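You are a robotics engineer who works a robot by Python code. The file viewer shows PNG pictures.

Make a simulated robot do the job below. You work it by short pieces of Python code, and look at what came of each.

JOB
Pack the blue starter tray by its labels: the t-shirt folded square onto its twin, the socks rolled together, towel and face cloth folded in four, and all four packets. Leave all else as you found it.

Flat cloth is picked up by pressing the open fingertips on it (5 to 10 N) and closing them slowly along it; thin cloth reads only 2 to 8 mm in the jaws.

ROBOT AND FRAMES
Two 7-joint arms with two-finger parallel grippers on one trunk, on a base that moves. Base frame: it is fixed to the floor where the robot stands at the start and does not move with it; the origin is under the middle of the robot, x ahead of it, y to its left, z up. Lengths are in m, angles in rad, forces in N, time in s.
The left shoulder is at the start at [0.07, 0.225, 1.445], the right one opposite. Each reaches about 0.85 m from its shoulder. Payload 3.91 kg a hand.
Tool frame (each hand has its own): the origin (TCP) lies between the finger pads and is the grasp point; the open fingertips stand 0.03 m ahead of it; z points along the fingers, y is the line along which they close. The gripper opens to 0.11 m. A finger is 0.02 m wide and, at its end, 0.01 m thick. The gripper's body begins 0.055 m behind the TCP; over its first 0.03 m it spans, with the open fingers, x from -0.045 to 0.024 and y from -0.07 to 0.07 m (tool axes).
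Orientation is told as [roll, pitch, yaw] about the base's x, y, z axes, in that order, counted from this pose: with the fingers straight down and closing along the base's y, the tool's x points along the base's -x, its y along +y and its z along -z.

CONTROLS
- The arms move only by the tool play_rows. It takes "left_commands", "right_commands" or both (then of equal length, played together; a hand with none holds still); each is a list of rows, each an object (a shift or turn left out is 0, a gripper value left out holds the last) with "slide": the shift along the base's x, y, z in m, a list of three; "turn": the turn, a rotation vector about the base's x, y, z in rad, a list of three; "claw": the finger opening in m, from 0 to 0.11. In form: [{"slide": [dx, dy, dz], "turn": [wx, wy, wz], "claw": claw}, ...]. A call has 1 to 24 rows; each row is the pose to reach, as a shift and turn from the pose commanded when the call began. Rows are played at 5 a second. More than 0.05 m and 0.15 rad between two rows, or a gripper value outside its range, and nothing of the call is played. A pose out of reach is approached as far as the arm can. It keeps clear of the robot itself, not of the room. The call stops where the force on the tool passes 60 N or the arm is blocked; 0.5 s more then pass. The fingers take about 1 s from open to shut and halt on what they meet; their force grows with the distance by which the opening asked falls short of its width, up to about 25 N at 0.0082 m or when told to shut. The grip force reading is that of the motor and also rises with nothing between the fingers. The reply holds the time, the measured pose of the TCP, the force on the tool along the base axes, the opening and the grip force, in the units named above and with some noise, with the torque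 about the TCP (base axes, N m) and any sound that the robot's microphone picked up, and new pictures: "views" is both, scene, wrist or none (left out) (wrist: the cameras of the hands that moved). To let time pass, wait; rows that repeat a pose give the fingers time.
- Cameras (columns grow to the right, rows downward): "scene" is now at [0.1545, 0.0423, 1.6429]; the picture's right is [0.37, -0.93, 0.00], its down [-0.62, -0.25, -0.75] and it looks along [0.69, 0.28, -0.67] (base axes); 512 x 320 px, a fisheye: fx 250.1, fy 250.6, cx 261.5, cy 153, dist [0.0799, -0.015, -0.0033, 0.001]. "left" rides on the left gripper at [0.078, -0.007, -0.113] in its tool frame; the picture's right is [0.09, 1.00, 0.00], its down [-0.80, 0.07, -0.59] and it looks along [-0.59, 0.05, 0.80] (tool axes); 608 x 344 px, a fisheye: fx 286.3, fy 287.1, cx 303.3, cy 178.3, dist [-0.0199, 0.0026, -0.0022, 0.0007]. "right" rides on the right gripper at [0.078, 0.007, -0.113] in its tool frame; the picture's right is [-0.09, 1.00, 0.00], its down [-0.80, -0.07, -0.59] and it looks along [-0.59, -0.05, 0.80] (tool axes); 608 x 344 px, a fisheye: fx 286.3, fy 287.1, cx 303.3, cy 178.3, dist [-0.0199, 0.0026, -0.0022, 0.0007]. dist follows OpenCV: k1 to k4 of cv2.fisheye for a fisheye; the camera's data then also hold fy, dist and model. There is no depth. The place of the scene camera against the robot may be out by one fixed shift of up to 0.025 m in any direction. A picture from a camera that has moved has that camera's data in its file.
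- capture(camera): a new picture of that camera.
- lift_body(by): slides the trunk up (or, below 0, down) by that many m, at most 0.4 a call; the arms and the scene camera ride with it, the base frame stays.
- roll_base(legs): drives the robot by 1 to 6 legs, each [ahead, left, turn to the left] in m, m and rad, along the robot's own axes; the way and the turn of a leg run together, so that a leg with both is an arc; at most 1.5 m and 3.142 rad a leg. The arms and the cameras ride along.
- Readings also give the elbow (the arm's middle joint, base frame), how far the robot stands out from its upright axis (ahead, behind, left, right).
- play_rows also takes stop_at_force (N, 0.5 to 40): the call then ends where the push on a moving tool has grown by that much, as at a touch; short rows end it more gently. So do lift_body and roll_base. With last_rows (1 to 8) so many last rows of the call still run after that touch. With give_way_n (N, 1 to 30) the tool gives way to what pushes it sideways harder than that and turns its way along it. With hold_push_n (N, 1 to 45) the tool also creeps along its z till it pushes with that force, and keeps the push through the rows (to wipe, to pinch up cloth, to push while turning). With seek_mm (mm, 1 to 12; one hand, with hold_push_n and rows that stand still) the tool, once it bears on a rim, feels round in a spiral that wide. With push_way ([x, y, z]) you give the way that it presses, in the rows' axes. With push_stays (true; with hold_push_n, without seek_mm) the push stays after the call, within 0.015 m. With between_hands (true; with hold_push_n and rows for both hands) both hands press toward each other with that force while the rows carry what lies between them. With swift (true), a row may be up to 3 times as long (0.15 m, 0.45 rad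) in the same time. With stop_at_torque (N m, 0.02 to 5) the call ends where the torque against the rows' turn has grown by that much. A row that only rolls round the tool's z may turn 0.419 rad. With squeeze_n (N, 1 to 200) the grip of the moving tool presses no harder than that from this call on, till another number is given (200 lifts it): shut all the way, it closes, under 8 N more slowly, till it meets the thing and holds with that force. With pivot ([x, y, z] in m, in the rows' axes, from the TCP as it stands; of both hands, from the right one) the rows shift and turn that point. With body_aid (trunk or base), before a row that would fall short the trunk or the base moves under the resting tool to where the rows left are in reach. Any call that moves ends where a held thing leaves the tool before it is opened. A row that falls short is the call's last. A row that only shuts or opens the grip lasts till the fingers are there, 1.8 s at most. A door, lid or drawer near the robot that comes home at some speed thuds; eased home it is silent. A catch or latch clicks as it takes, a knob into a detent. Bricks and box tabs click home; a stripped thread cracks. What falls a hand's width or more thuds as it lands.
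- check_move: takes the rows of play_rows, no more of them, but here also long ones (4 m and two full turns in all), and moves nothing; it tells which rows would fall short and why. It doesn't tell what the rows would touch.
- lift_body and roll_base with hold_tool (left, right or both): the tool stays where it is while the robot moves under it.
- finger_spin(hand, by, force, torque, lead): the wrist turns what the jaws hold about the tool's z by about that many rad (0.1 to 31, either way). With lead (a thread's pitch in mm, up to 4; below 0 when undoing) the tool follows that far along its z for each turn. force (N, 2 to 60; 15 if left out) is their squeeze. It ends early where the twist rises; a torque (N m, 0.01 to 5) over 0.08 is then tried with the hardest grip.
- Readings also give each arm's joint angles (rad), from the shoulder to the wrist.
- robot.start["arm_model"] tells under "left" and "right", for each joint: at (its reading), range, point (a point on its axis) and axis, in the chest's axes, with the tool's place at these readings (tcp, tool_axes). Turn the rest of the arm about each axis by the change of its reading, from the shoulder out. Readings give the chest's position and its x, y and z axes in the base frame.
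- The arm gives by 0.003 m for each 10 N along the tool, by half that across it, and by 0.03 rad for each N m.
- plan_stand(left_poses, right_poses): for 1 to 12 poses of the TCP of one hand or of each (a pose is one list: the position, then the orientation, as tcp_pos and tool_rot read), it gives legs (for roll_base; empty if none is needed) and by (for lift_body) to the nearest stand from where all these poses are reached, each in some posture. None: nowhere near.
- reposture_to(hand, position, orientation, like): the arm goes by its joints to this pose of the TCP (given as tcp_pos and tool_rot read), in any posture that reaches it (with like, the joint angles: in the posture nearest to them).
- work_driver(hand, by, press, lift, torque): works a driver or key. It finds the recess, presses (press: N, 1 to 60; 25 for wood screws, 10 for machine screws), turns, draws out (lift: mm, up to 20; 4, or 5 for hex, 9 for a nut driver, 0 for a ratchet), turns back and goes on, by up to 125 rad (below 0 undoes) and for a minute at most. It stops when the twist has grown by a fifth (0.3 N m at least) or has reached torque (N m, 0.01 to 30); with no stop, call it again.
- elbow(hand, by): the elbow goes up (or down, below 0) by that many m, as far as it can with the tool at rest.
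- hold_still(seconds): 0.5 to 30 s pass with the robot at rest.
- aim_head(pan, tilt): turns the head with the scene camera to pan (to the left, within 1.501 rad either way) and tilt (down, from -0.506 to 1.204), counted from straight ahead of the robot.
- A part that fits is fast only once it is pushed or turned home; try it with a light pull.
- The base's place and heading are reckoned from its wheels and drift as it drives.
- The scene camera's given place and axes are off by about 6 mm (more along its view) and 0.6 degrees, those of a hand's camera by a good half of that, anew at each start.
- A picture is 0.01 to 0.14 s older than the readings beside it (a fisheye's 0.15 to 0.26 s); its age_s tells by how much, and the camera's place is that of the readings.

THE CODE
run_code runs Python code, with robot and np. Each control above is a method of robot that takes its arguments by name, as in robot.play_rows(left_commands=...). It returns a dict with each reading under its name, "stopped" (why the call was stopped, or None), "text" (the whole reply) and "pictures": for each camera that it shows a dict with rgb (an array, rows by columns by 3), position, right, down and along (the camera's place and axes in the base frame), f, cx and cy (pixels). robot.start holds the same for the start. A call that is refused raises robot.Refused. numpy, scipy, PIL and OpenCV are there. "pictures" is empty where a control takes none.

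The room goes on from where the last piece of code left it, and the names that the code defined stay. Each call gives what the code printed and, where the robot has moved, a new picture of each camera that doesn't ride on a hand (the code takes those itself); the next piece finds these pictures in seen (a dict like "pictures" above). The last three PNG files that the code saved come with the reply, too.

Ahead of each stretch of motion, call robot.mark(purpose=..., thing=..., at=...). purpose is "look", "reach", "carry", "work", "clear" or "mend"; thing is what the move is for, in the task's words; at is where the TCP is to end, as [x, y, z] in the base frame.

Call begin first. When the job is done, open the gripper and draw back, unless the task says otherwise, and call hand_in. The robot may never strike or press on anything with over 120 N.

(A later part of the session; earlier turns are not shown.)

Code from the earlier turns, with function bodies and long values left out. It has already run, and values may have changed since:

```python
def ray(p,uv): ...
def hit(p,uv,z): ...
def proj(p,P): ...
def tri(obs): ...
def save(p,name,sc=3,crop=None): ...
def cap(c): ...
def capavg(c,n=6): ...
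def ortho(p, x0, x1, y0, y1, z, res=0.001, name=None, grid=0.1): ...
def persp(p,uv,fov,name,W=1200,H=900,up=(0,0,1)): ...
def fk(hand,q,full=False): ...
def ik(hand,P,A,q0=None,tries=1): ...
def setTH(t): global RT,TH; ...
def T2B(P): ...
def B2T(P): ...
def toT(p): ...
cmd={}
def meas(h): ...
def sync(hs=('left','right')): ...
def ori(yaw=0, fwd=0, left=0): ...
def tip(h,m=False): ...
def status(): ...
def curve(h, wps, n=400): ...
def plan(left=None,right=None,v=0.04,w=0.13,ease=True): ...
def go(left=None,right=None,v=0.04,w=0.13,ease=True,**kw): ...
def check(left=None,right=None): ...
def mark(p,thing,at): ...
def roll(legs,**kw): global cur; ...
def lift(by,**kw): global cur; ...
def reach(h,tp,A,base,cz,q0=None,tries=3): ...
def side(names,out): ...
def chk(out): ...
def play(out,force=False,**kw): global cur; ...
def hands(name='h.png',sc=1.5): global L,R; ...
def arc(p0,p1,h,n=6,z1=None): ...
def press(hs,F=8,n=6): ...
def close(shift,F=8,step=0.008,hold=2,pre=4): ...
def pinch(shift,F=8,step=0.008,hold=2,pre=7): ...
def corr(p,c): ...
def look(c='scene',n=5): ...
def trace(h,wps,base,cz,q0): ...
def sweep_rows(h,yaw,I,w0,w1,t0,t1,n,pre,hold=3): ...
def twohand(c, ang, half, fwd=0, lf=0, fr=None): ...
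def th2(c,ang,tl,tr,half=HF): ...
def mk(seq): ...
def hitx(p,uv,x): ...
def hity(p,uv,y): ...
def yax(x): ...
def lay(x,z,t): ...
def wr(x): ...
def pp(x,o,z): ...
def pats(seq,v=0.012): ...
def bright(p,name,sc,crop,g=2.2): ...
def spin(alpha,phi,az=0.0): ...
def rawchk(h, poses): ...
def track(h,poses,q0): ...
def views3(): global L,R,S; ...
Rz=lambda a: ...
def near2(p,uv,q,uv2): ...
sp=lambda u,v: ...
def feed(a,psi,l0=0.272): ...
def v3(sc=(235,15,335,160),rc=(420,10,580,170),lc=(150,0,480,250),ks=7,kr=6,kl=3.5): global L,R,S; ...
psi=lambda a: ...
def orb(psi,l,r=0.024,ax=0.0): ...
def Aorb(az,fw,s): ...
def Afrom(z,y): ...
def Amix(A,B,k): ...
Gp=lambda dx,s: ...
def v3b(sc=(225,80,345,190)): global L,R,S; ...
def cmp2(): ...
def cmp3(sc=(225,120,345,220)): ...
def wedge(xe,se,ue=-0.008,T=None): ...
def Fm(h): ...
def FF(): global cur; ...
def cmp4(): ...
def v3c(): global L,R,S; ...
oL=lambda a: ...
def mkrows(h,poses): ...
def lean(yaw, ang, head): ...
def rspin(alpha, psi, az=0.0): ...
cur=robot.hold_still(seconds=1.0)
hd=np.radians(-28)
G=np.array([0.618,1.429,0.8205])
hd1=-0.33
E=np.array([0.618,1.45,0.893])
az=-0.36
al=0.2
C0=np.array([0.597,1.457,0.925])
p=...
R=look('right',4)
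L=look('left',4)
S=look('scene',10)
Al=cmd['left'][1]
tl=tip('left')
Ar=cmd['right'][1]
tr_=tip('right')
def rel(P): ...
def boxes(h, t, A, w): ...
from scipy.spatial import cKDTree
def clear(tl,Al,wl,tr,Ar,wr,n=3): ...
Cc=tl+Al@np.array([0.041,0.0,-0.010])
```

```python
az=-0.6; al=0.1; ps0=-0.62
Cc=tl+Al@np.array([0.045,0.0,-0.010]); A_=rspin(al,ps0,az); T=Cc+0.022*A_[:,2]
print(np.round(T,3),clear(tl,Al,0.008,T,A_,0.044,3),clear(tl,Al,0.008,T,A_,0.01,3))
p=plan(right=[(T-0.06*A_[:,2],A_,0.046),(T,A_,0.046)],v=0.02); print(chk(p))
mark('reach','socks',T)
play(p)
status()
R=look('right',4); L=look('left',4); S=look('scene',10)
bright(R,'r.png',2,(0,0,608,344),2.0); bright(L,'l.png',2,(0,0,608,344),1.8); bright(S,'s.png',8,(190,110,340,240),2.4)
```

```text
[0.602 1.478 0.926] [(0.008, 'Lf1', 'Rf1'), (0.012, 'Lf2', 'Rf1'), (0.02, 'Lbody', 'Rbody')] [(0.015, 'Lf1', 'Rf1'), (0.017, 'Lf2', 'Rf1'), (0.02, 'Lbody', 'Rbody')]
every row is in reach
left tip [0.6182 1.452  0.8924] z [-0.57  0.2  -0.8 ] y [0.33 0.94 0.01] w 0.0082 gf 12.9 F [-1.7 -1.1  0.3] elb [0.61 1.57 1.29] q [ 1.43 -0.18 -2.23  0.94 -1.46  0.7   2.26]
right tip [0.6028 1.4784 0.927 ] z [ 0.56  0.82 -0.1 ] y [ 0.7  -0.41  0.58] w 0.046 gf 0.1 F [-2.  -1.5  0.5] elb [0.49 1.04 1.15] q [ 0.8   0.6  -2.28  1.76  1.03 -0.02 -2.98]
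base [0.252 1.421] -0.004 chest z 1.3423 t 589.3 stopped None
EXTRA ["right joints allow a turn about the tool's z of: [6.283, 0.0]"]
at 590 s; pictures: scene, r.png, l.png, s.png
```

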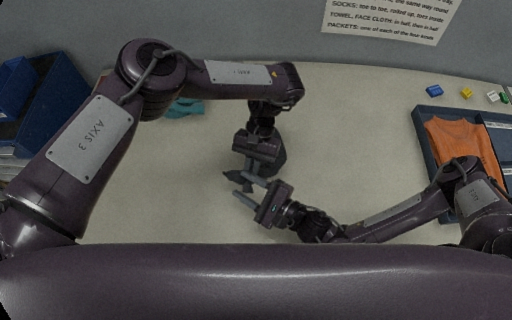

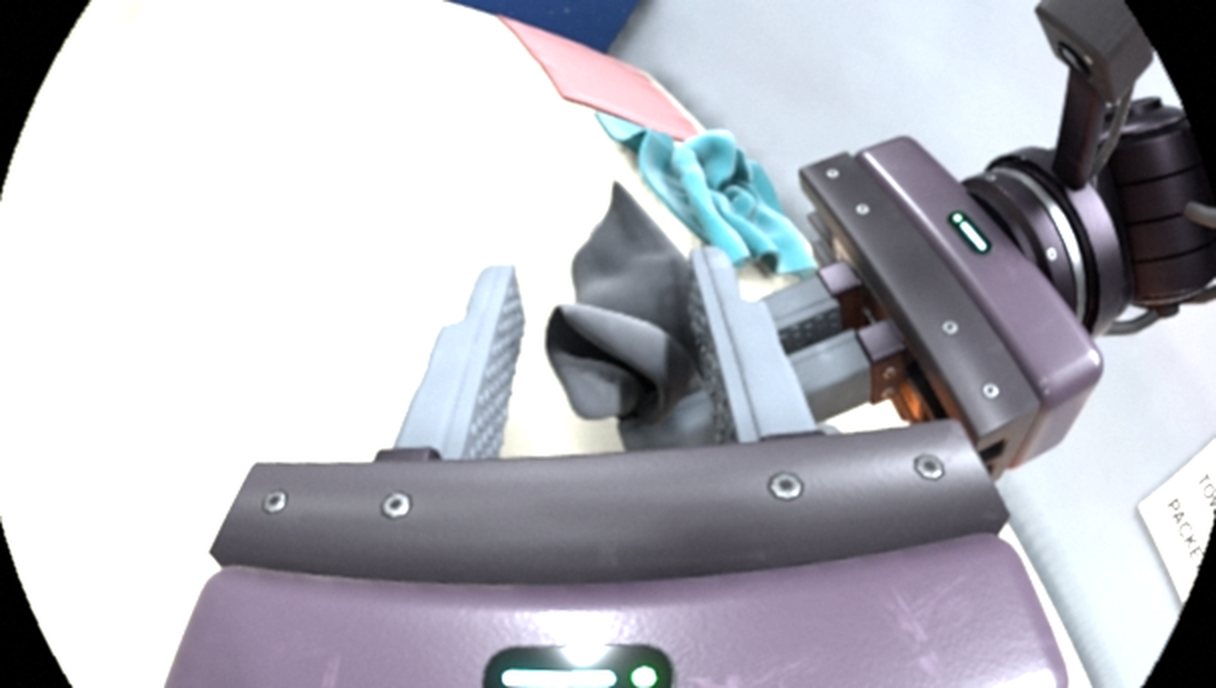

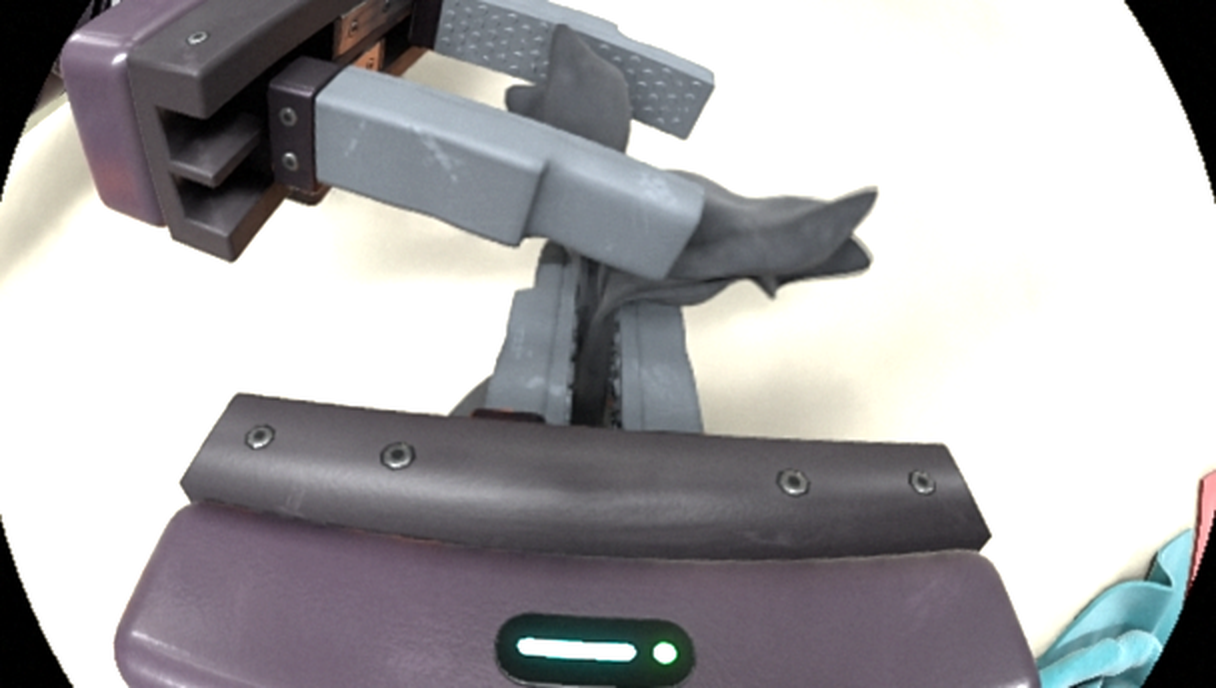

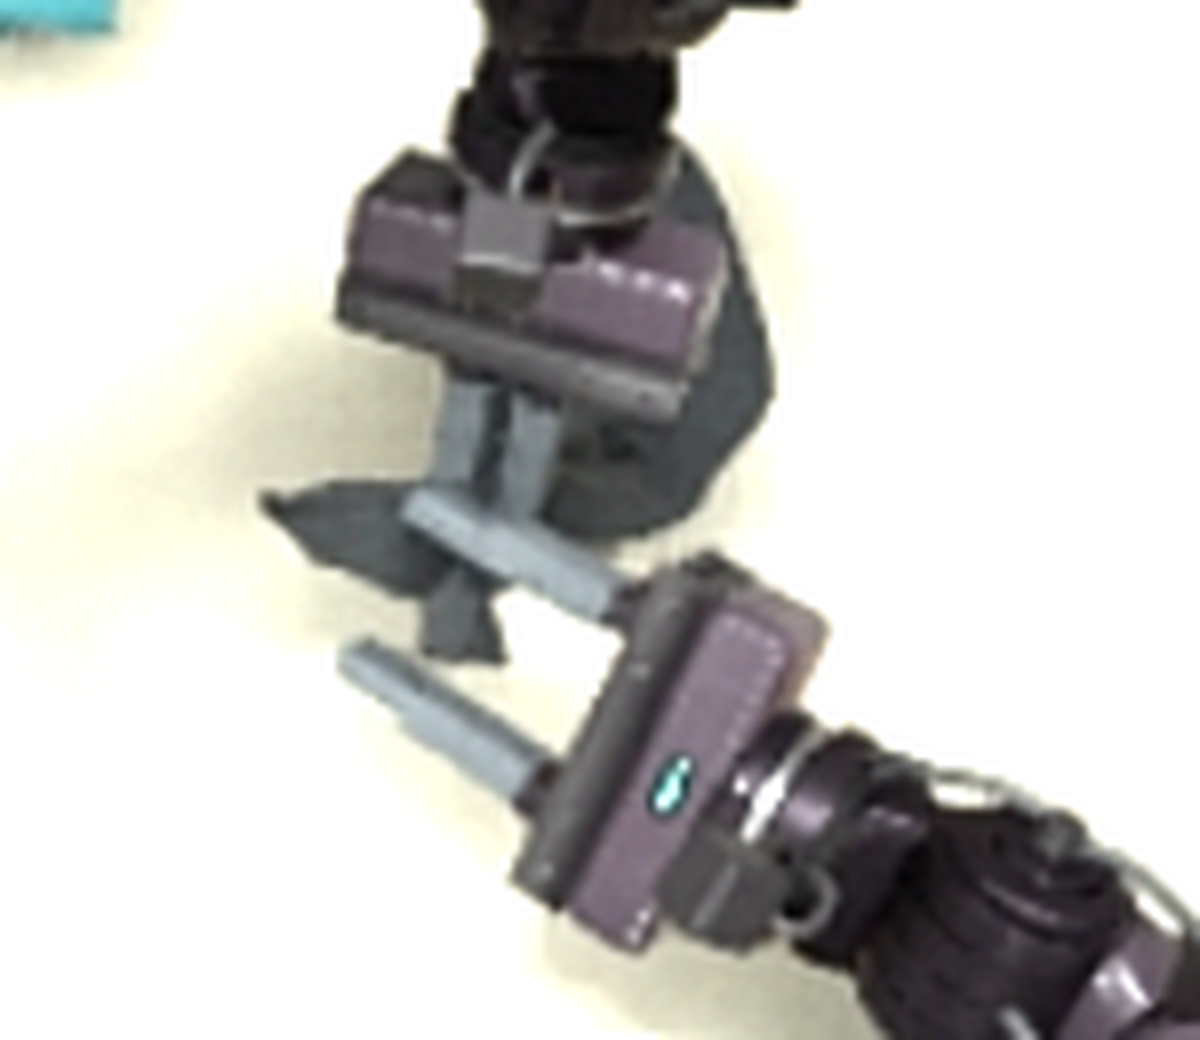

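```python
mark('mend','socks',T-0.055*A_[:,2])
go(right=[(T-0.055*A_[:,2],A_,0.046)],v=0.02)
status()
R=look('right',4); L=look('left',4); S=look('scene',10)
bright(R,'r.png',7,(230,25,410,190),2.4); bright(L,'l.png',2,(0,0,608,344),1.8); bright(S,'s.png',8,(190,110,340,240),2.4)
```

```text
left tip [0.6182 1.4521 0.8924] z [-0.57  0.2  -0.8 ] y [0.33 0.94 0.  ] w 0.0082 gf 13.1 F [-1.7  0.3 -0.3] elb [0.61 1.57 1.29] q [ 1.42 -0.19 -2.24  0.94 -1.46  0.71  2.26]
right tip [0.5717 1.4327 0.9321] z [ 0.56  0.82 -0.1 ] y [ 0.7  -0.41  0.58] w 0.046 gf 0.0 F [-1.  -0.2  0.1] elb [0.49 1.01 1.17] q [ 0.83  0.7  -2.41  1.84  1.13  0.05 -3.02]
base [0.252 1.421] -0.004 chest z 1.3429 t 591.1 stopped None
EXTRA ["right joints allow a turn about the tool's z of: [6.283, 0.0]"]
at 592 s; pictures: scene, r.png, l.png, s.png
```

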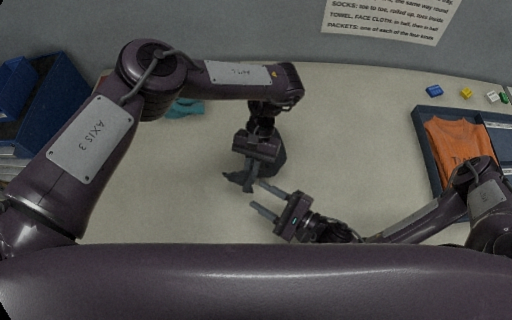

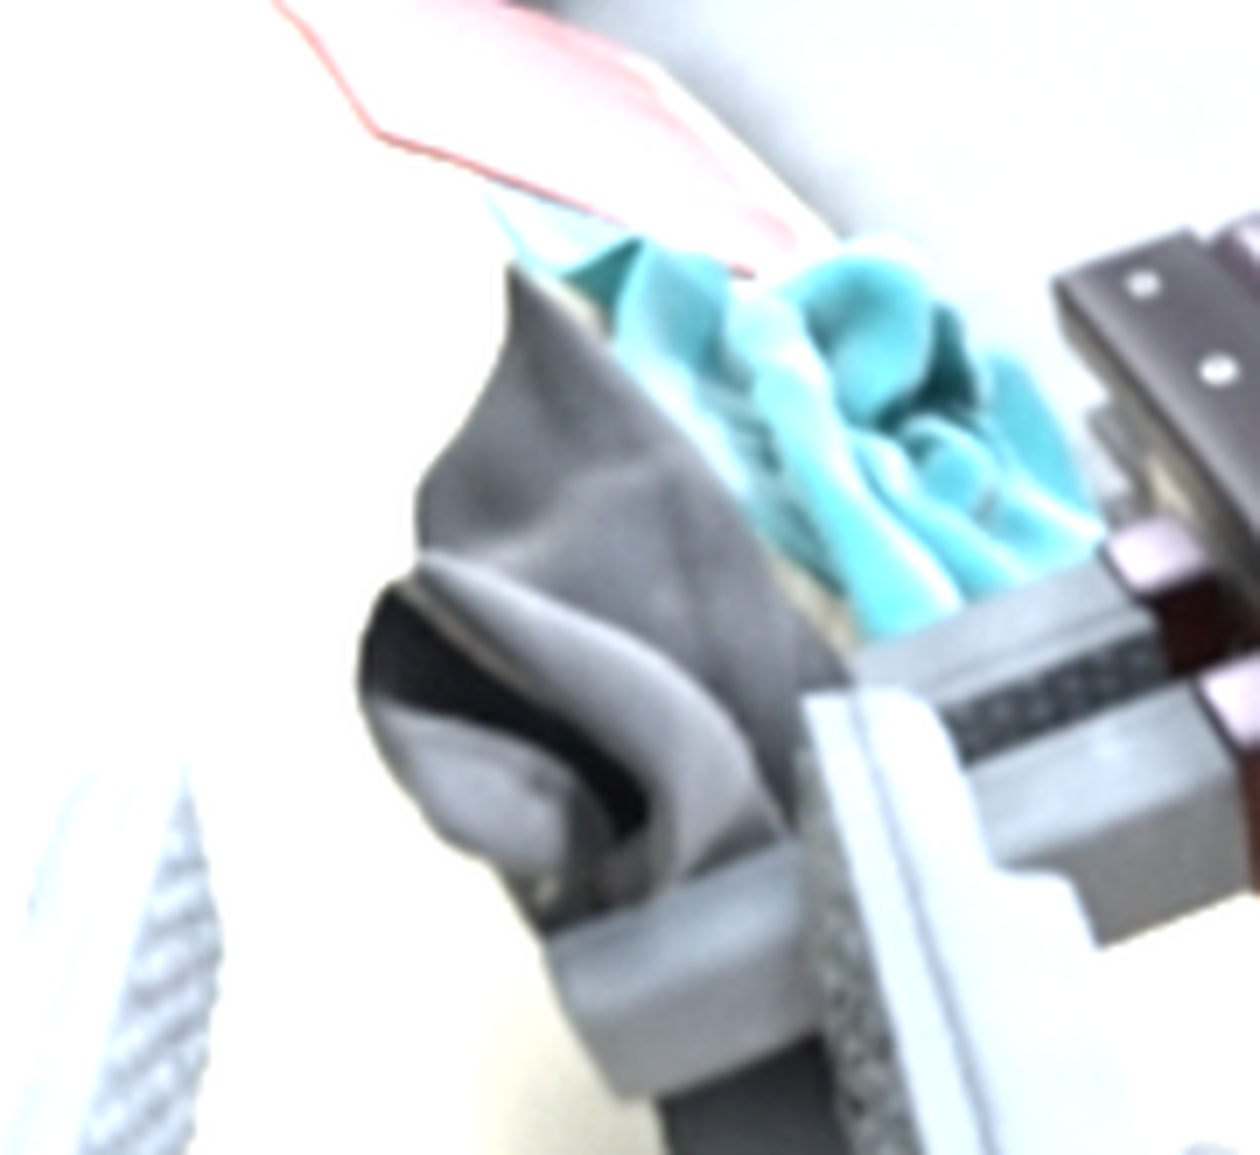

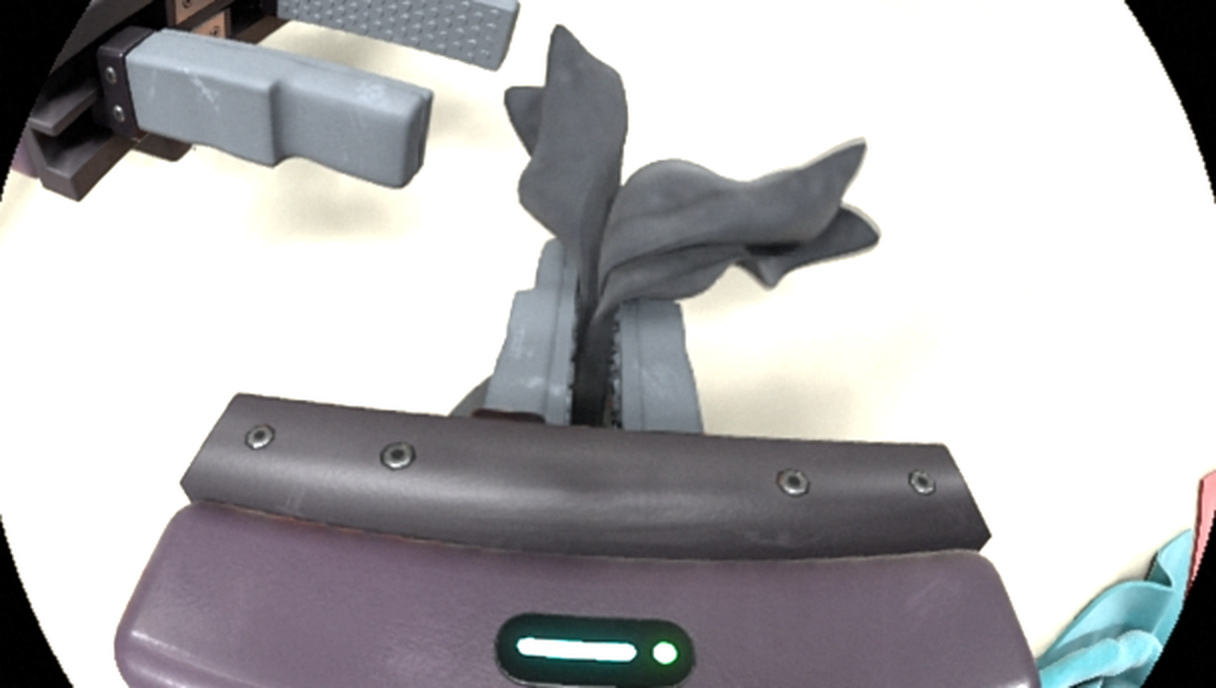

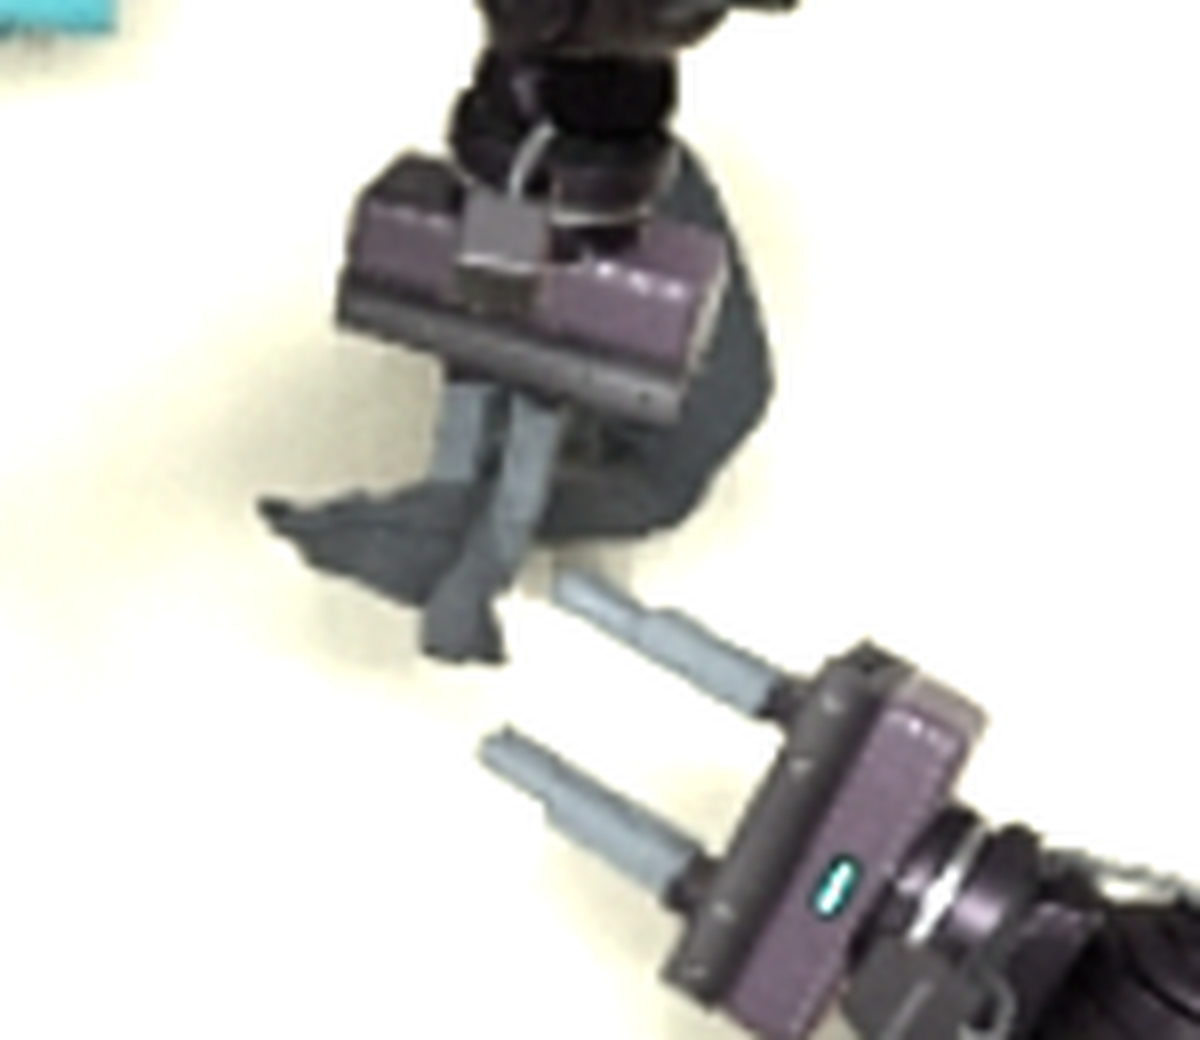

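```python
Al=cmd['left'][1]; tl=tip('left'); Ar=cmd['right'][1]; tr_=tip('right')
rr=lambda x,y:(230+x/7,25+y/7); ss=lambda x,y:(190+x/8,110+y/8)
for nm,a,b in (('Atip',(432.5,70),rr(512,262)),('Abulge',(335,80),rr(417,505)),('Abulge2',(370,90),rr(665,455)),('Btip',(279,13),rr(420,555)),('Bc2',(252,46),rr(385,705)),('Bbump',(260,97),rr(680,875))):
    P,e=near2(L,a,R,b); print(nm,np.round(P,3),round(e,4),*rel(P))
for nm,a,b in (('Atip',(432.5,70),ss(300,548)),('Atip2',(439,118),ss(262,503))):
    P,e=near2(L,a,S,b); print(nm,np.round(P,3),round(e,4),*rel(P))
```

```text
Atip [0.609 1.511 0.946] 0.0023 inL [ 0.055  0.055 -0.025] inR [0.026 0.003 0.084]
Abulge [0.595 1.477 0.925] 0.0128 inL [ 0.044  0.018 -0.007] inR [ 0.002 -0.005  0.05 ]
Abulge2 [0.613 1.479 0.943] 0.0031 inL [ 0.042  0.026 -0.031] inR [0.01  0.017 0.06 ]
Btip [0.566 1.452 0.942] 0.0011 inL [ 0.069 -0.015 -0.009] inR [ 0.018 -0.006  0.012]
Bc2 [0.569 1.442 0.929] 0.0104 inL [ 0.057 -0.023 -0.002] inR [ 0.003 -0.007  0.007]
Bbump [0.599 1.435 0.924] 0.0019 inL [ 0.029 -0.02  -0.017] inR [-0.017  0.014  0.018]
Atip [0.606 1.509 0.946] 0.0081 inL [ 0.056  0.052 -0.024] inR [0.027 0.001 0.081]
Atip2 [0.628 1.522 0.923] 0.0008 inL [ 0.029  0.071 -0.015] inR [ 0.004 -0.002  0.106]
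at 592 s; pictures: none, as the robot has not moved
```

```python
N=np.array([0.600,1.455,0.829]); Al=cmd['left'][1]
Ar2=rspin(0.4,-0.45,-0.45); Tr2=np.array([0.535,1.385,0.915])
p=plan(left=[(tip('left'),None,None),(N,None,None)],right=[((0.54,1.385,0.94),rspin(0.2,-0.55,-0.5),0.06),(Tr2,Ar2,0.07)],v=0.025); print(chk(p), clear(N+Al@[0.045,0.02,0],Al,0.09,Tr2,Ar2,0.07))
mark('mend','socks',N)
play(p)
status()
R=look('right',4); L=look('left',4); S=look('scene',10)
bright(R,'r.png',2,(0,0,608,344),2.0); bright(L,'l.png',2,(0,0,608,344),1.8); bright(S,'s.png',8,(190,110,340,240),2.4)
```

```text
every row is in reach [(0.031, 'Lbody', 'Rf1'), (0.04, 'Lf2', 'Rf1'), (0.065, 'Lf2', 'Rf2')]
left tip [0.5999 1.4566 0.8285] z [-0.57  0.2  -0.8 ] y [0.33 0.94 0.01] w 0.0082 gf 13.3 F [-0.8  0.7  1. ] elb [0.6  1.56 1.25] q [ 1.31 -0.24 -2.39  0.86 -1.29  0.75  2.31]
right tip [0.5353 1.3854 0.916 ] z [ 0.4   0.83 -0.39] y [ 0.88 -0.24  0.4 ] w 0.071 gf 0.0 F [-1.6 -0.3  2.1] elb [0.44 0.94 1.24] q [ 0.95  1.04 -2.37  2.1   0.62  0.03 -2.95]
base [0.252 1.421] -0.004 chest z 1.3432 t 594.2 stopped None
EXTRA ["left joints allow a turn about the tool's z of: [5.411, -0.698]", "right joints allow a turn about the tool's z of: [6.109, 0.0]"]
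at 594 s; pictures: scene, r.png, l.png, s.png
```

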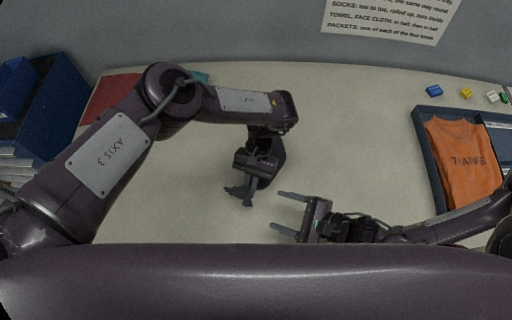

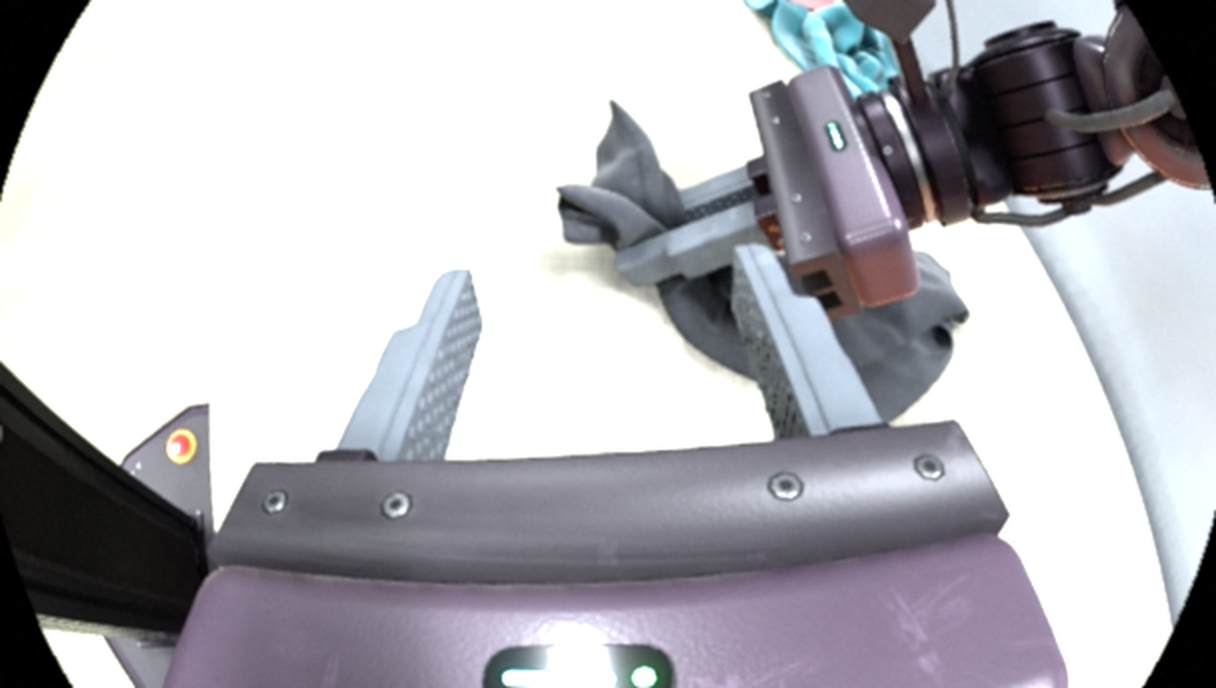

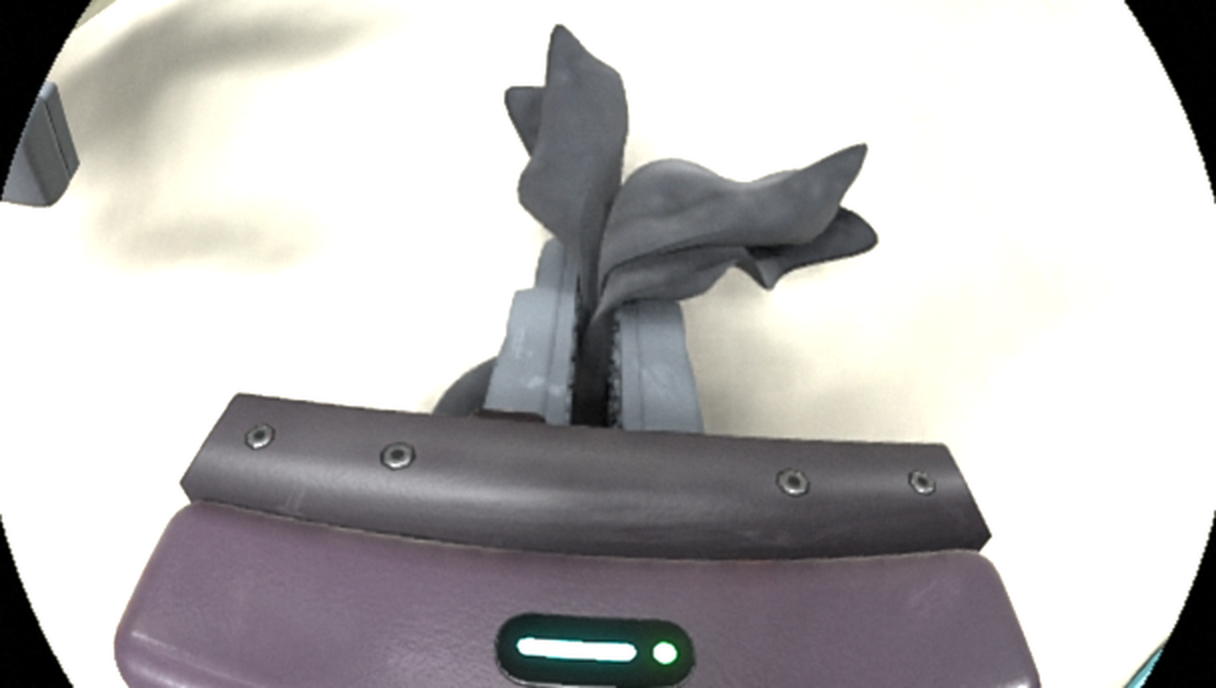

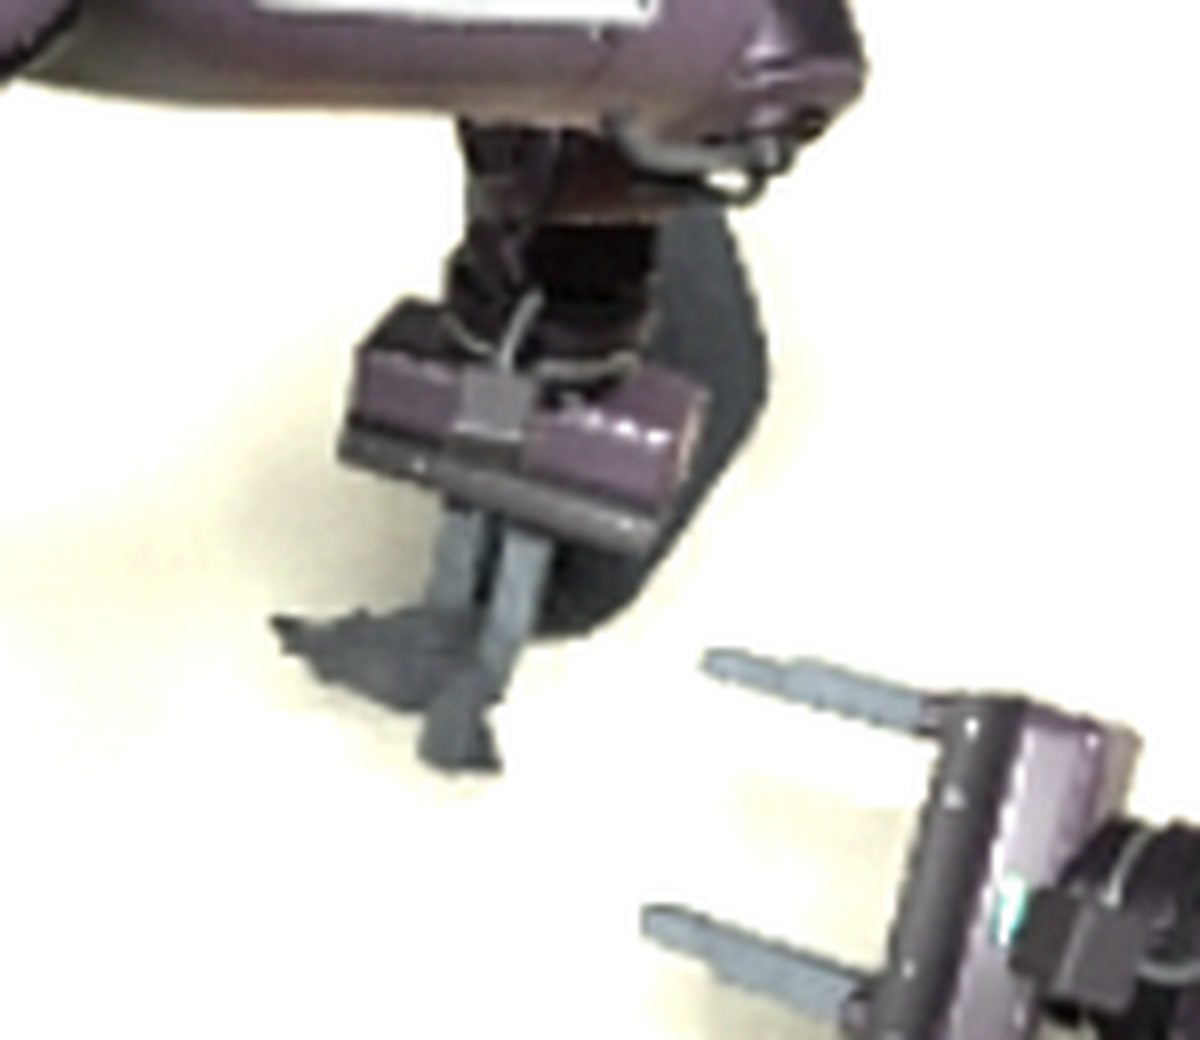

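```python
tl0=tip('left').copy(); Al=cmd['left'][1]
go(left=[(tl0+Al@[0,0.002,0],None,0.035),(tl0+Al@[-0.001,0.008,0],None,0.075)],v=0.02)
status()
R=look('right',4); L=look('left',4)
bright(R,'r.png',2,(0,0,608,344),2.0); bright(L,'l.png',2,(0,0,608,344),1.8)
```

```text
left tip [0.6035 1.4639 0.828 ] z [-0.57  0.2  -0.79] y [0.32 0.95 0.  ] w 0.0749 gf 0.1 F [-2.4  0.5 -1.9] elb [0.6  1.56 1.25] q [ 1.31 -0.23 -2.4   0.85 -1.29  0.75  2.3 ]
right tip [0.5354 1.3854 0.9156] z [ 0.4   0.83 -0.39] y [ 0.88 -0.24  0.4 ] w 0.071 gf 0.1 F [-1.7 -0.7  1.8] elb [0.44 0.94 1.24] q [ 0.95  1.04 -2.37  2.09  0.62  0.03 -2.95]
base [0.252 1.421] -0.004 chest z 1.3432 t 596.0 stopped None
EXTRA ["left joints allow a turn about the tool's z of: [5.411, -0.698]"]
at 596 s; pictures: scene, r.png, l.png
```

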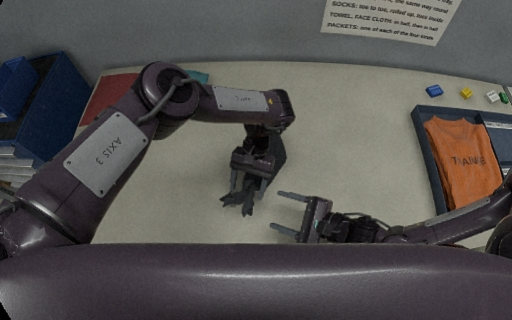

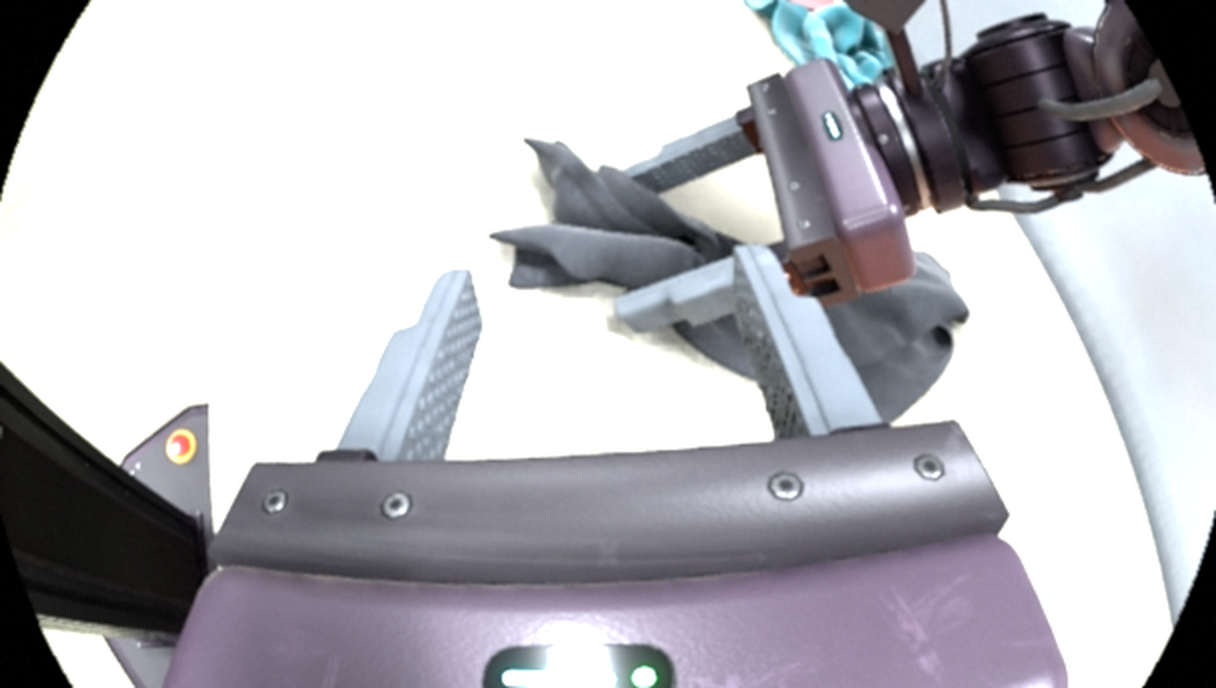

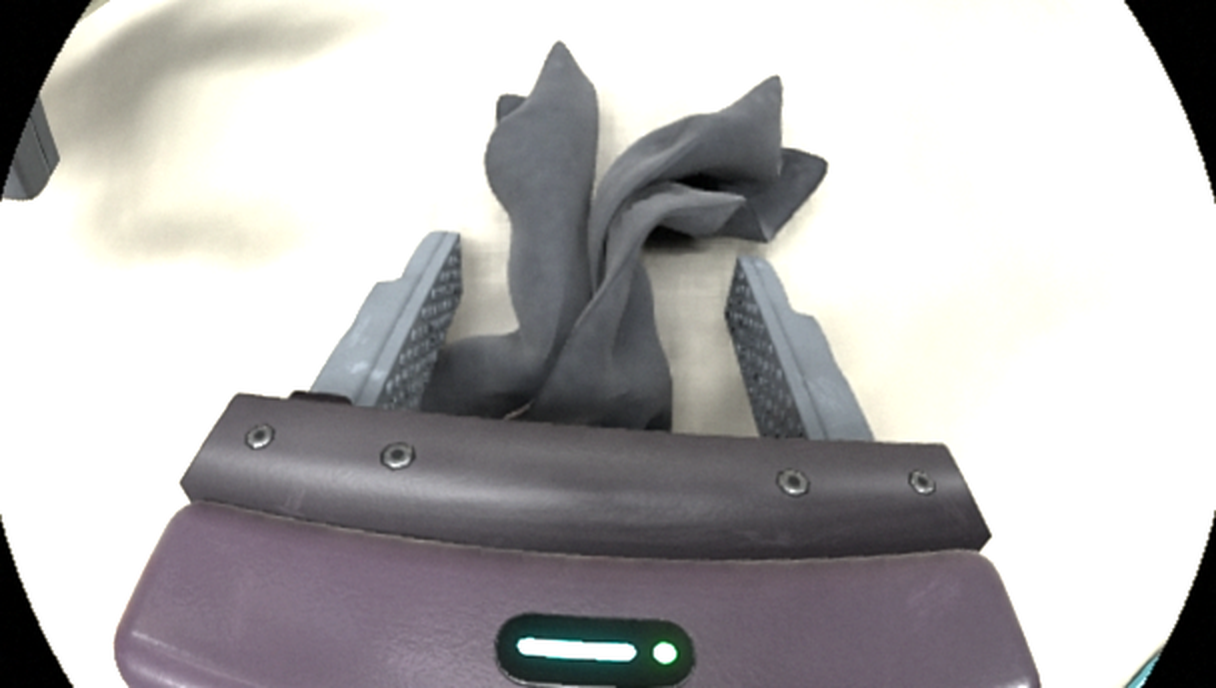

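```python
for nm,a,b in (('Atip',(389,39),(262.5,70)),('Btip',(280,21),(245,118)),('Bc',(249,48),(255,142.5)),('Amid',(372,100),(300,84))):
    P,e=near2(L,a,R,b); print(nm,np.round(P,3),round(e,4))
print(hit(L,(413,80),0.825),hit(L,(382,120),0.825),hit(L,(325,118),0.825))
q=dict(L); q['rgb']=np.clip(L['rgb']*1.8,0,255).astype(np.uint8)
_=ortho(q,0.50,0.68,1.39,1.57,0.835,0.00025,'o.png',0.02)
```

```text
Atip [0.558 1.528 0.841] 0.002
Btip [0.53  1.468 0.835] 0.0017
Bc [0.538 1.447 0.824] 0.0003
Amid [0.594 1.505 0.844] 0.0012
[[0.5817 1.5449 0.825 ]] [[0.6034 1.5148 0.825 ]] [[0.5946 1.4805 0.825 ]]
at 596 s; pictures: o.png
```

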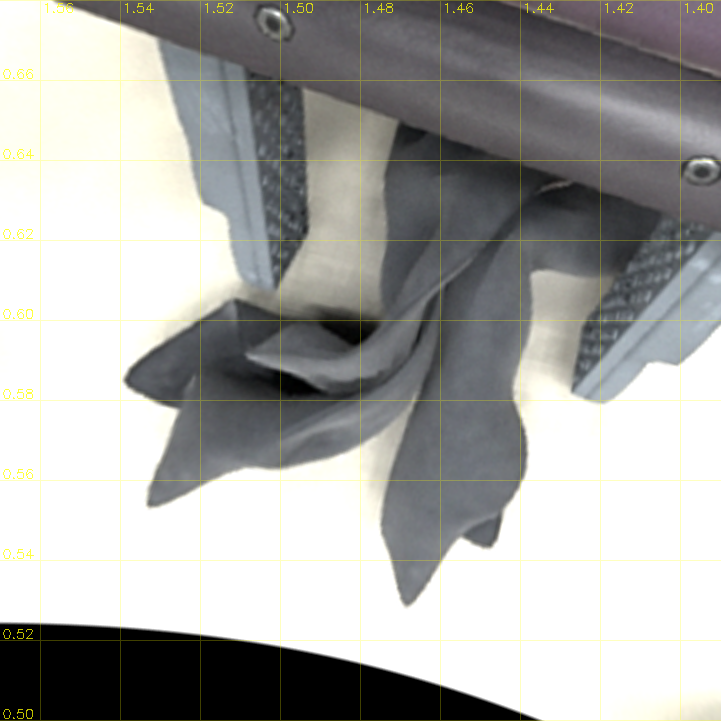

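```python
def wpad(pad,w,h_,ln):
    c=np.array(pad)-w/2*np.array([-np.sin(h_),np.cos(h_)])
    return (np.r_[c,0.8207+0.01*abs(np.sin(ln))],lean(h_,ln,h_),w)
wl=[wpad((0.612,1.512),0.09,-0.3,-0.58),wpad((0.590,1.522),0.10,-0.25,-0.45),wpad((0.563,1.510),0.085,-0.15,-0.3),wpad((0.552,1.487),0.055,-0.05,-0.15),wpad((0.552,1.476),0.032,0,-0.1),wpad((0.552,1.469),0.017,0,-0.1),wpad((0.552,1.469),0.0171,0,-0.1)]
Tr3=np.array([0.53,1.335,0.93])
wr=[((0.533,1.36,0.925),None,None)]+[(Tr3,None,None)]*6
p=plan(left=wl,right=wr,v=0.015,w=0.1); print(chk(p),clear(wl[-1][0],wl[-1][1],0.02,Tr3,Ar2,0.07))
mark('mend','socks',wl[-1][0])
play(p)
status()
R=look('right',4); L=look('left',4)
bright(R,'r.png',2,(0,0,608,344),2.0); bright(L,'l.png',2,(0,0,608,344),1.8)
```

```text
every row is in reach [(0.059, 'Lbody', 'Rf1'), (0.059, 'Lbody', 'Rf2'), (0.085, 'Lwrist', 'Rf2')]
left tip [0.5524 1.462  0.8216] z [-0.1  0.  -1. ] y [-0.  1.  0.] w 0.0172 gf 0.4 F [-0.8  0.8  0.7] elb [0.59 1.72 1.24] q [ 1.22  0.32 -1.99  1.76 -1.12 -0.33  2.99]
right tip [0.5303 1.3357 0.9308] z [ 0.4   0.83 -0.39] y [ 0.88 -0.24  0.4 ] w 0.071 gf 0.1 F [-0.7 -0.2  0.7] elb [0.39 0.91 1.27] q [ 0.88  1.29 -2.24  2.15  0.47  0.19 -3.  ]
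base [0.252 1.421] -0.004 chest z 1.3429 t 599.8 stopped None
EXTRA ["left joints allow a turn about the tool's z of: [6.283, -0.175]", "right joints allow a turn about the tool's z of: [5.934, 0.0]"]
at 600 s; pictures: scene, r.png, l.png
```

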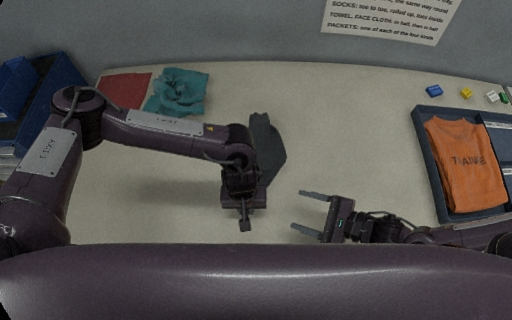

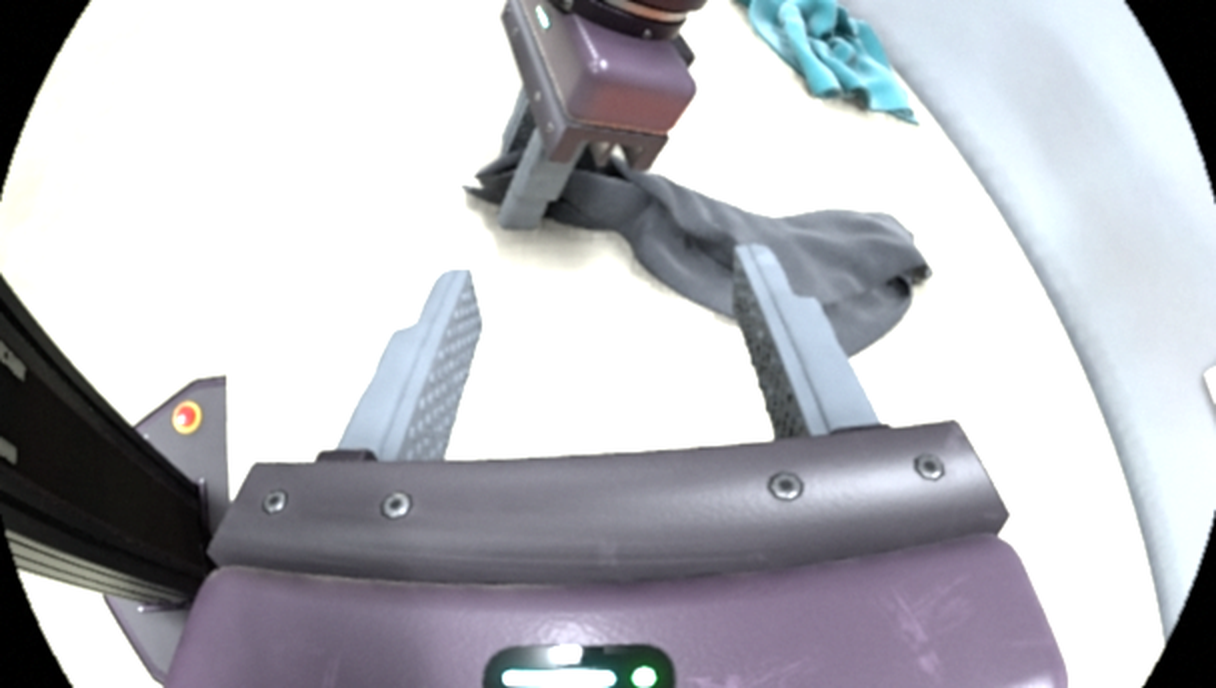

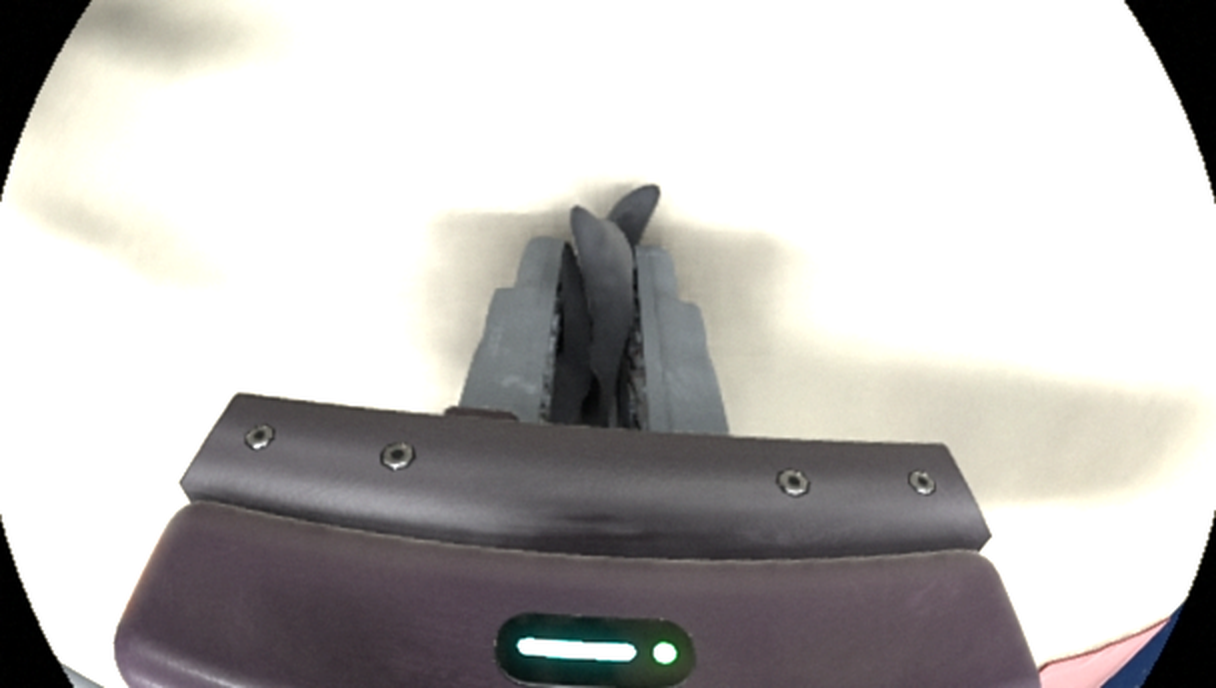

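```python
G=np.array([0.597,1.456,0.8195]); hd=-0.2
go(left=[((0.553,1.461,0.8215),None,0.04),((0.575,1.459,0.821),lean(-0.1,0,0),0.052),(G,ori(hd),0.052),(G,None,0.035),(G,None,0.02),(G,None,0.0075),(G,None,0.0076),(G,None,0.0075)],v=0.02,ease=False)
status()
R=look('right',4); L=look('left',4)
bright(R,'r.png',2,(0,0,608,344),2.0); bright(L,'l.png',2,(0,0,608,344),1.8)
```

```text
left tip [0.5976 1.458  0.8197] z [ 0.  0. -1.] y [0.2  0.98 0.  ] w 0.0097 gf 5.4 F [-1.7  0.   3.9] elb [0.59 1.72 1.24] q [ 1.22  0.32 -1.96  1.68 -1.1  -0.39  2.72]
right tip [0.5303 1.3357 0.9308] z [ 0.4   0.83 -0.39] y [ 0.88 -0.24  0.4 ] w 0.071 gf 0.0 F [-1.7  0.2  0.9] elb [0.39 0.91 1.27] q [ 0.88  1.28 -2.24  2.15  0.47  0.19 -3.  ]
base [0.252 1.421] -0.004 chest z 1.3437 t 601.8 stopped None
EXTRA ["left joints allow a turn about the tool's z of: [6.109, -0.349]"]
at 603 s; pictures: scene, r.png, l.png
```

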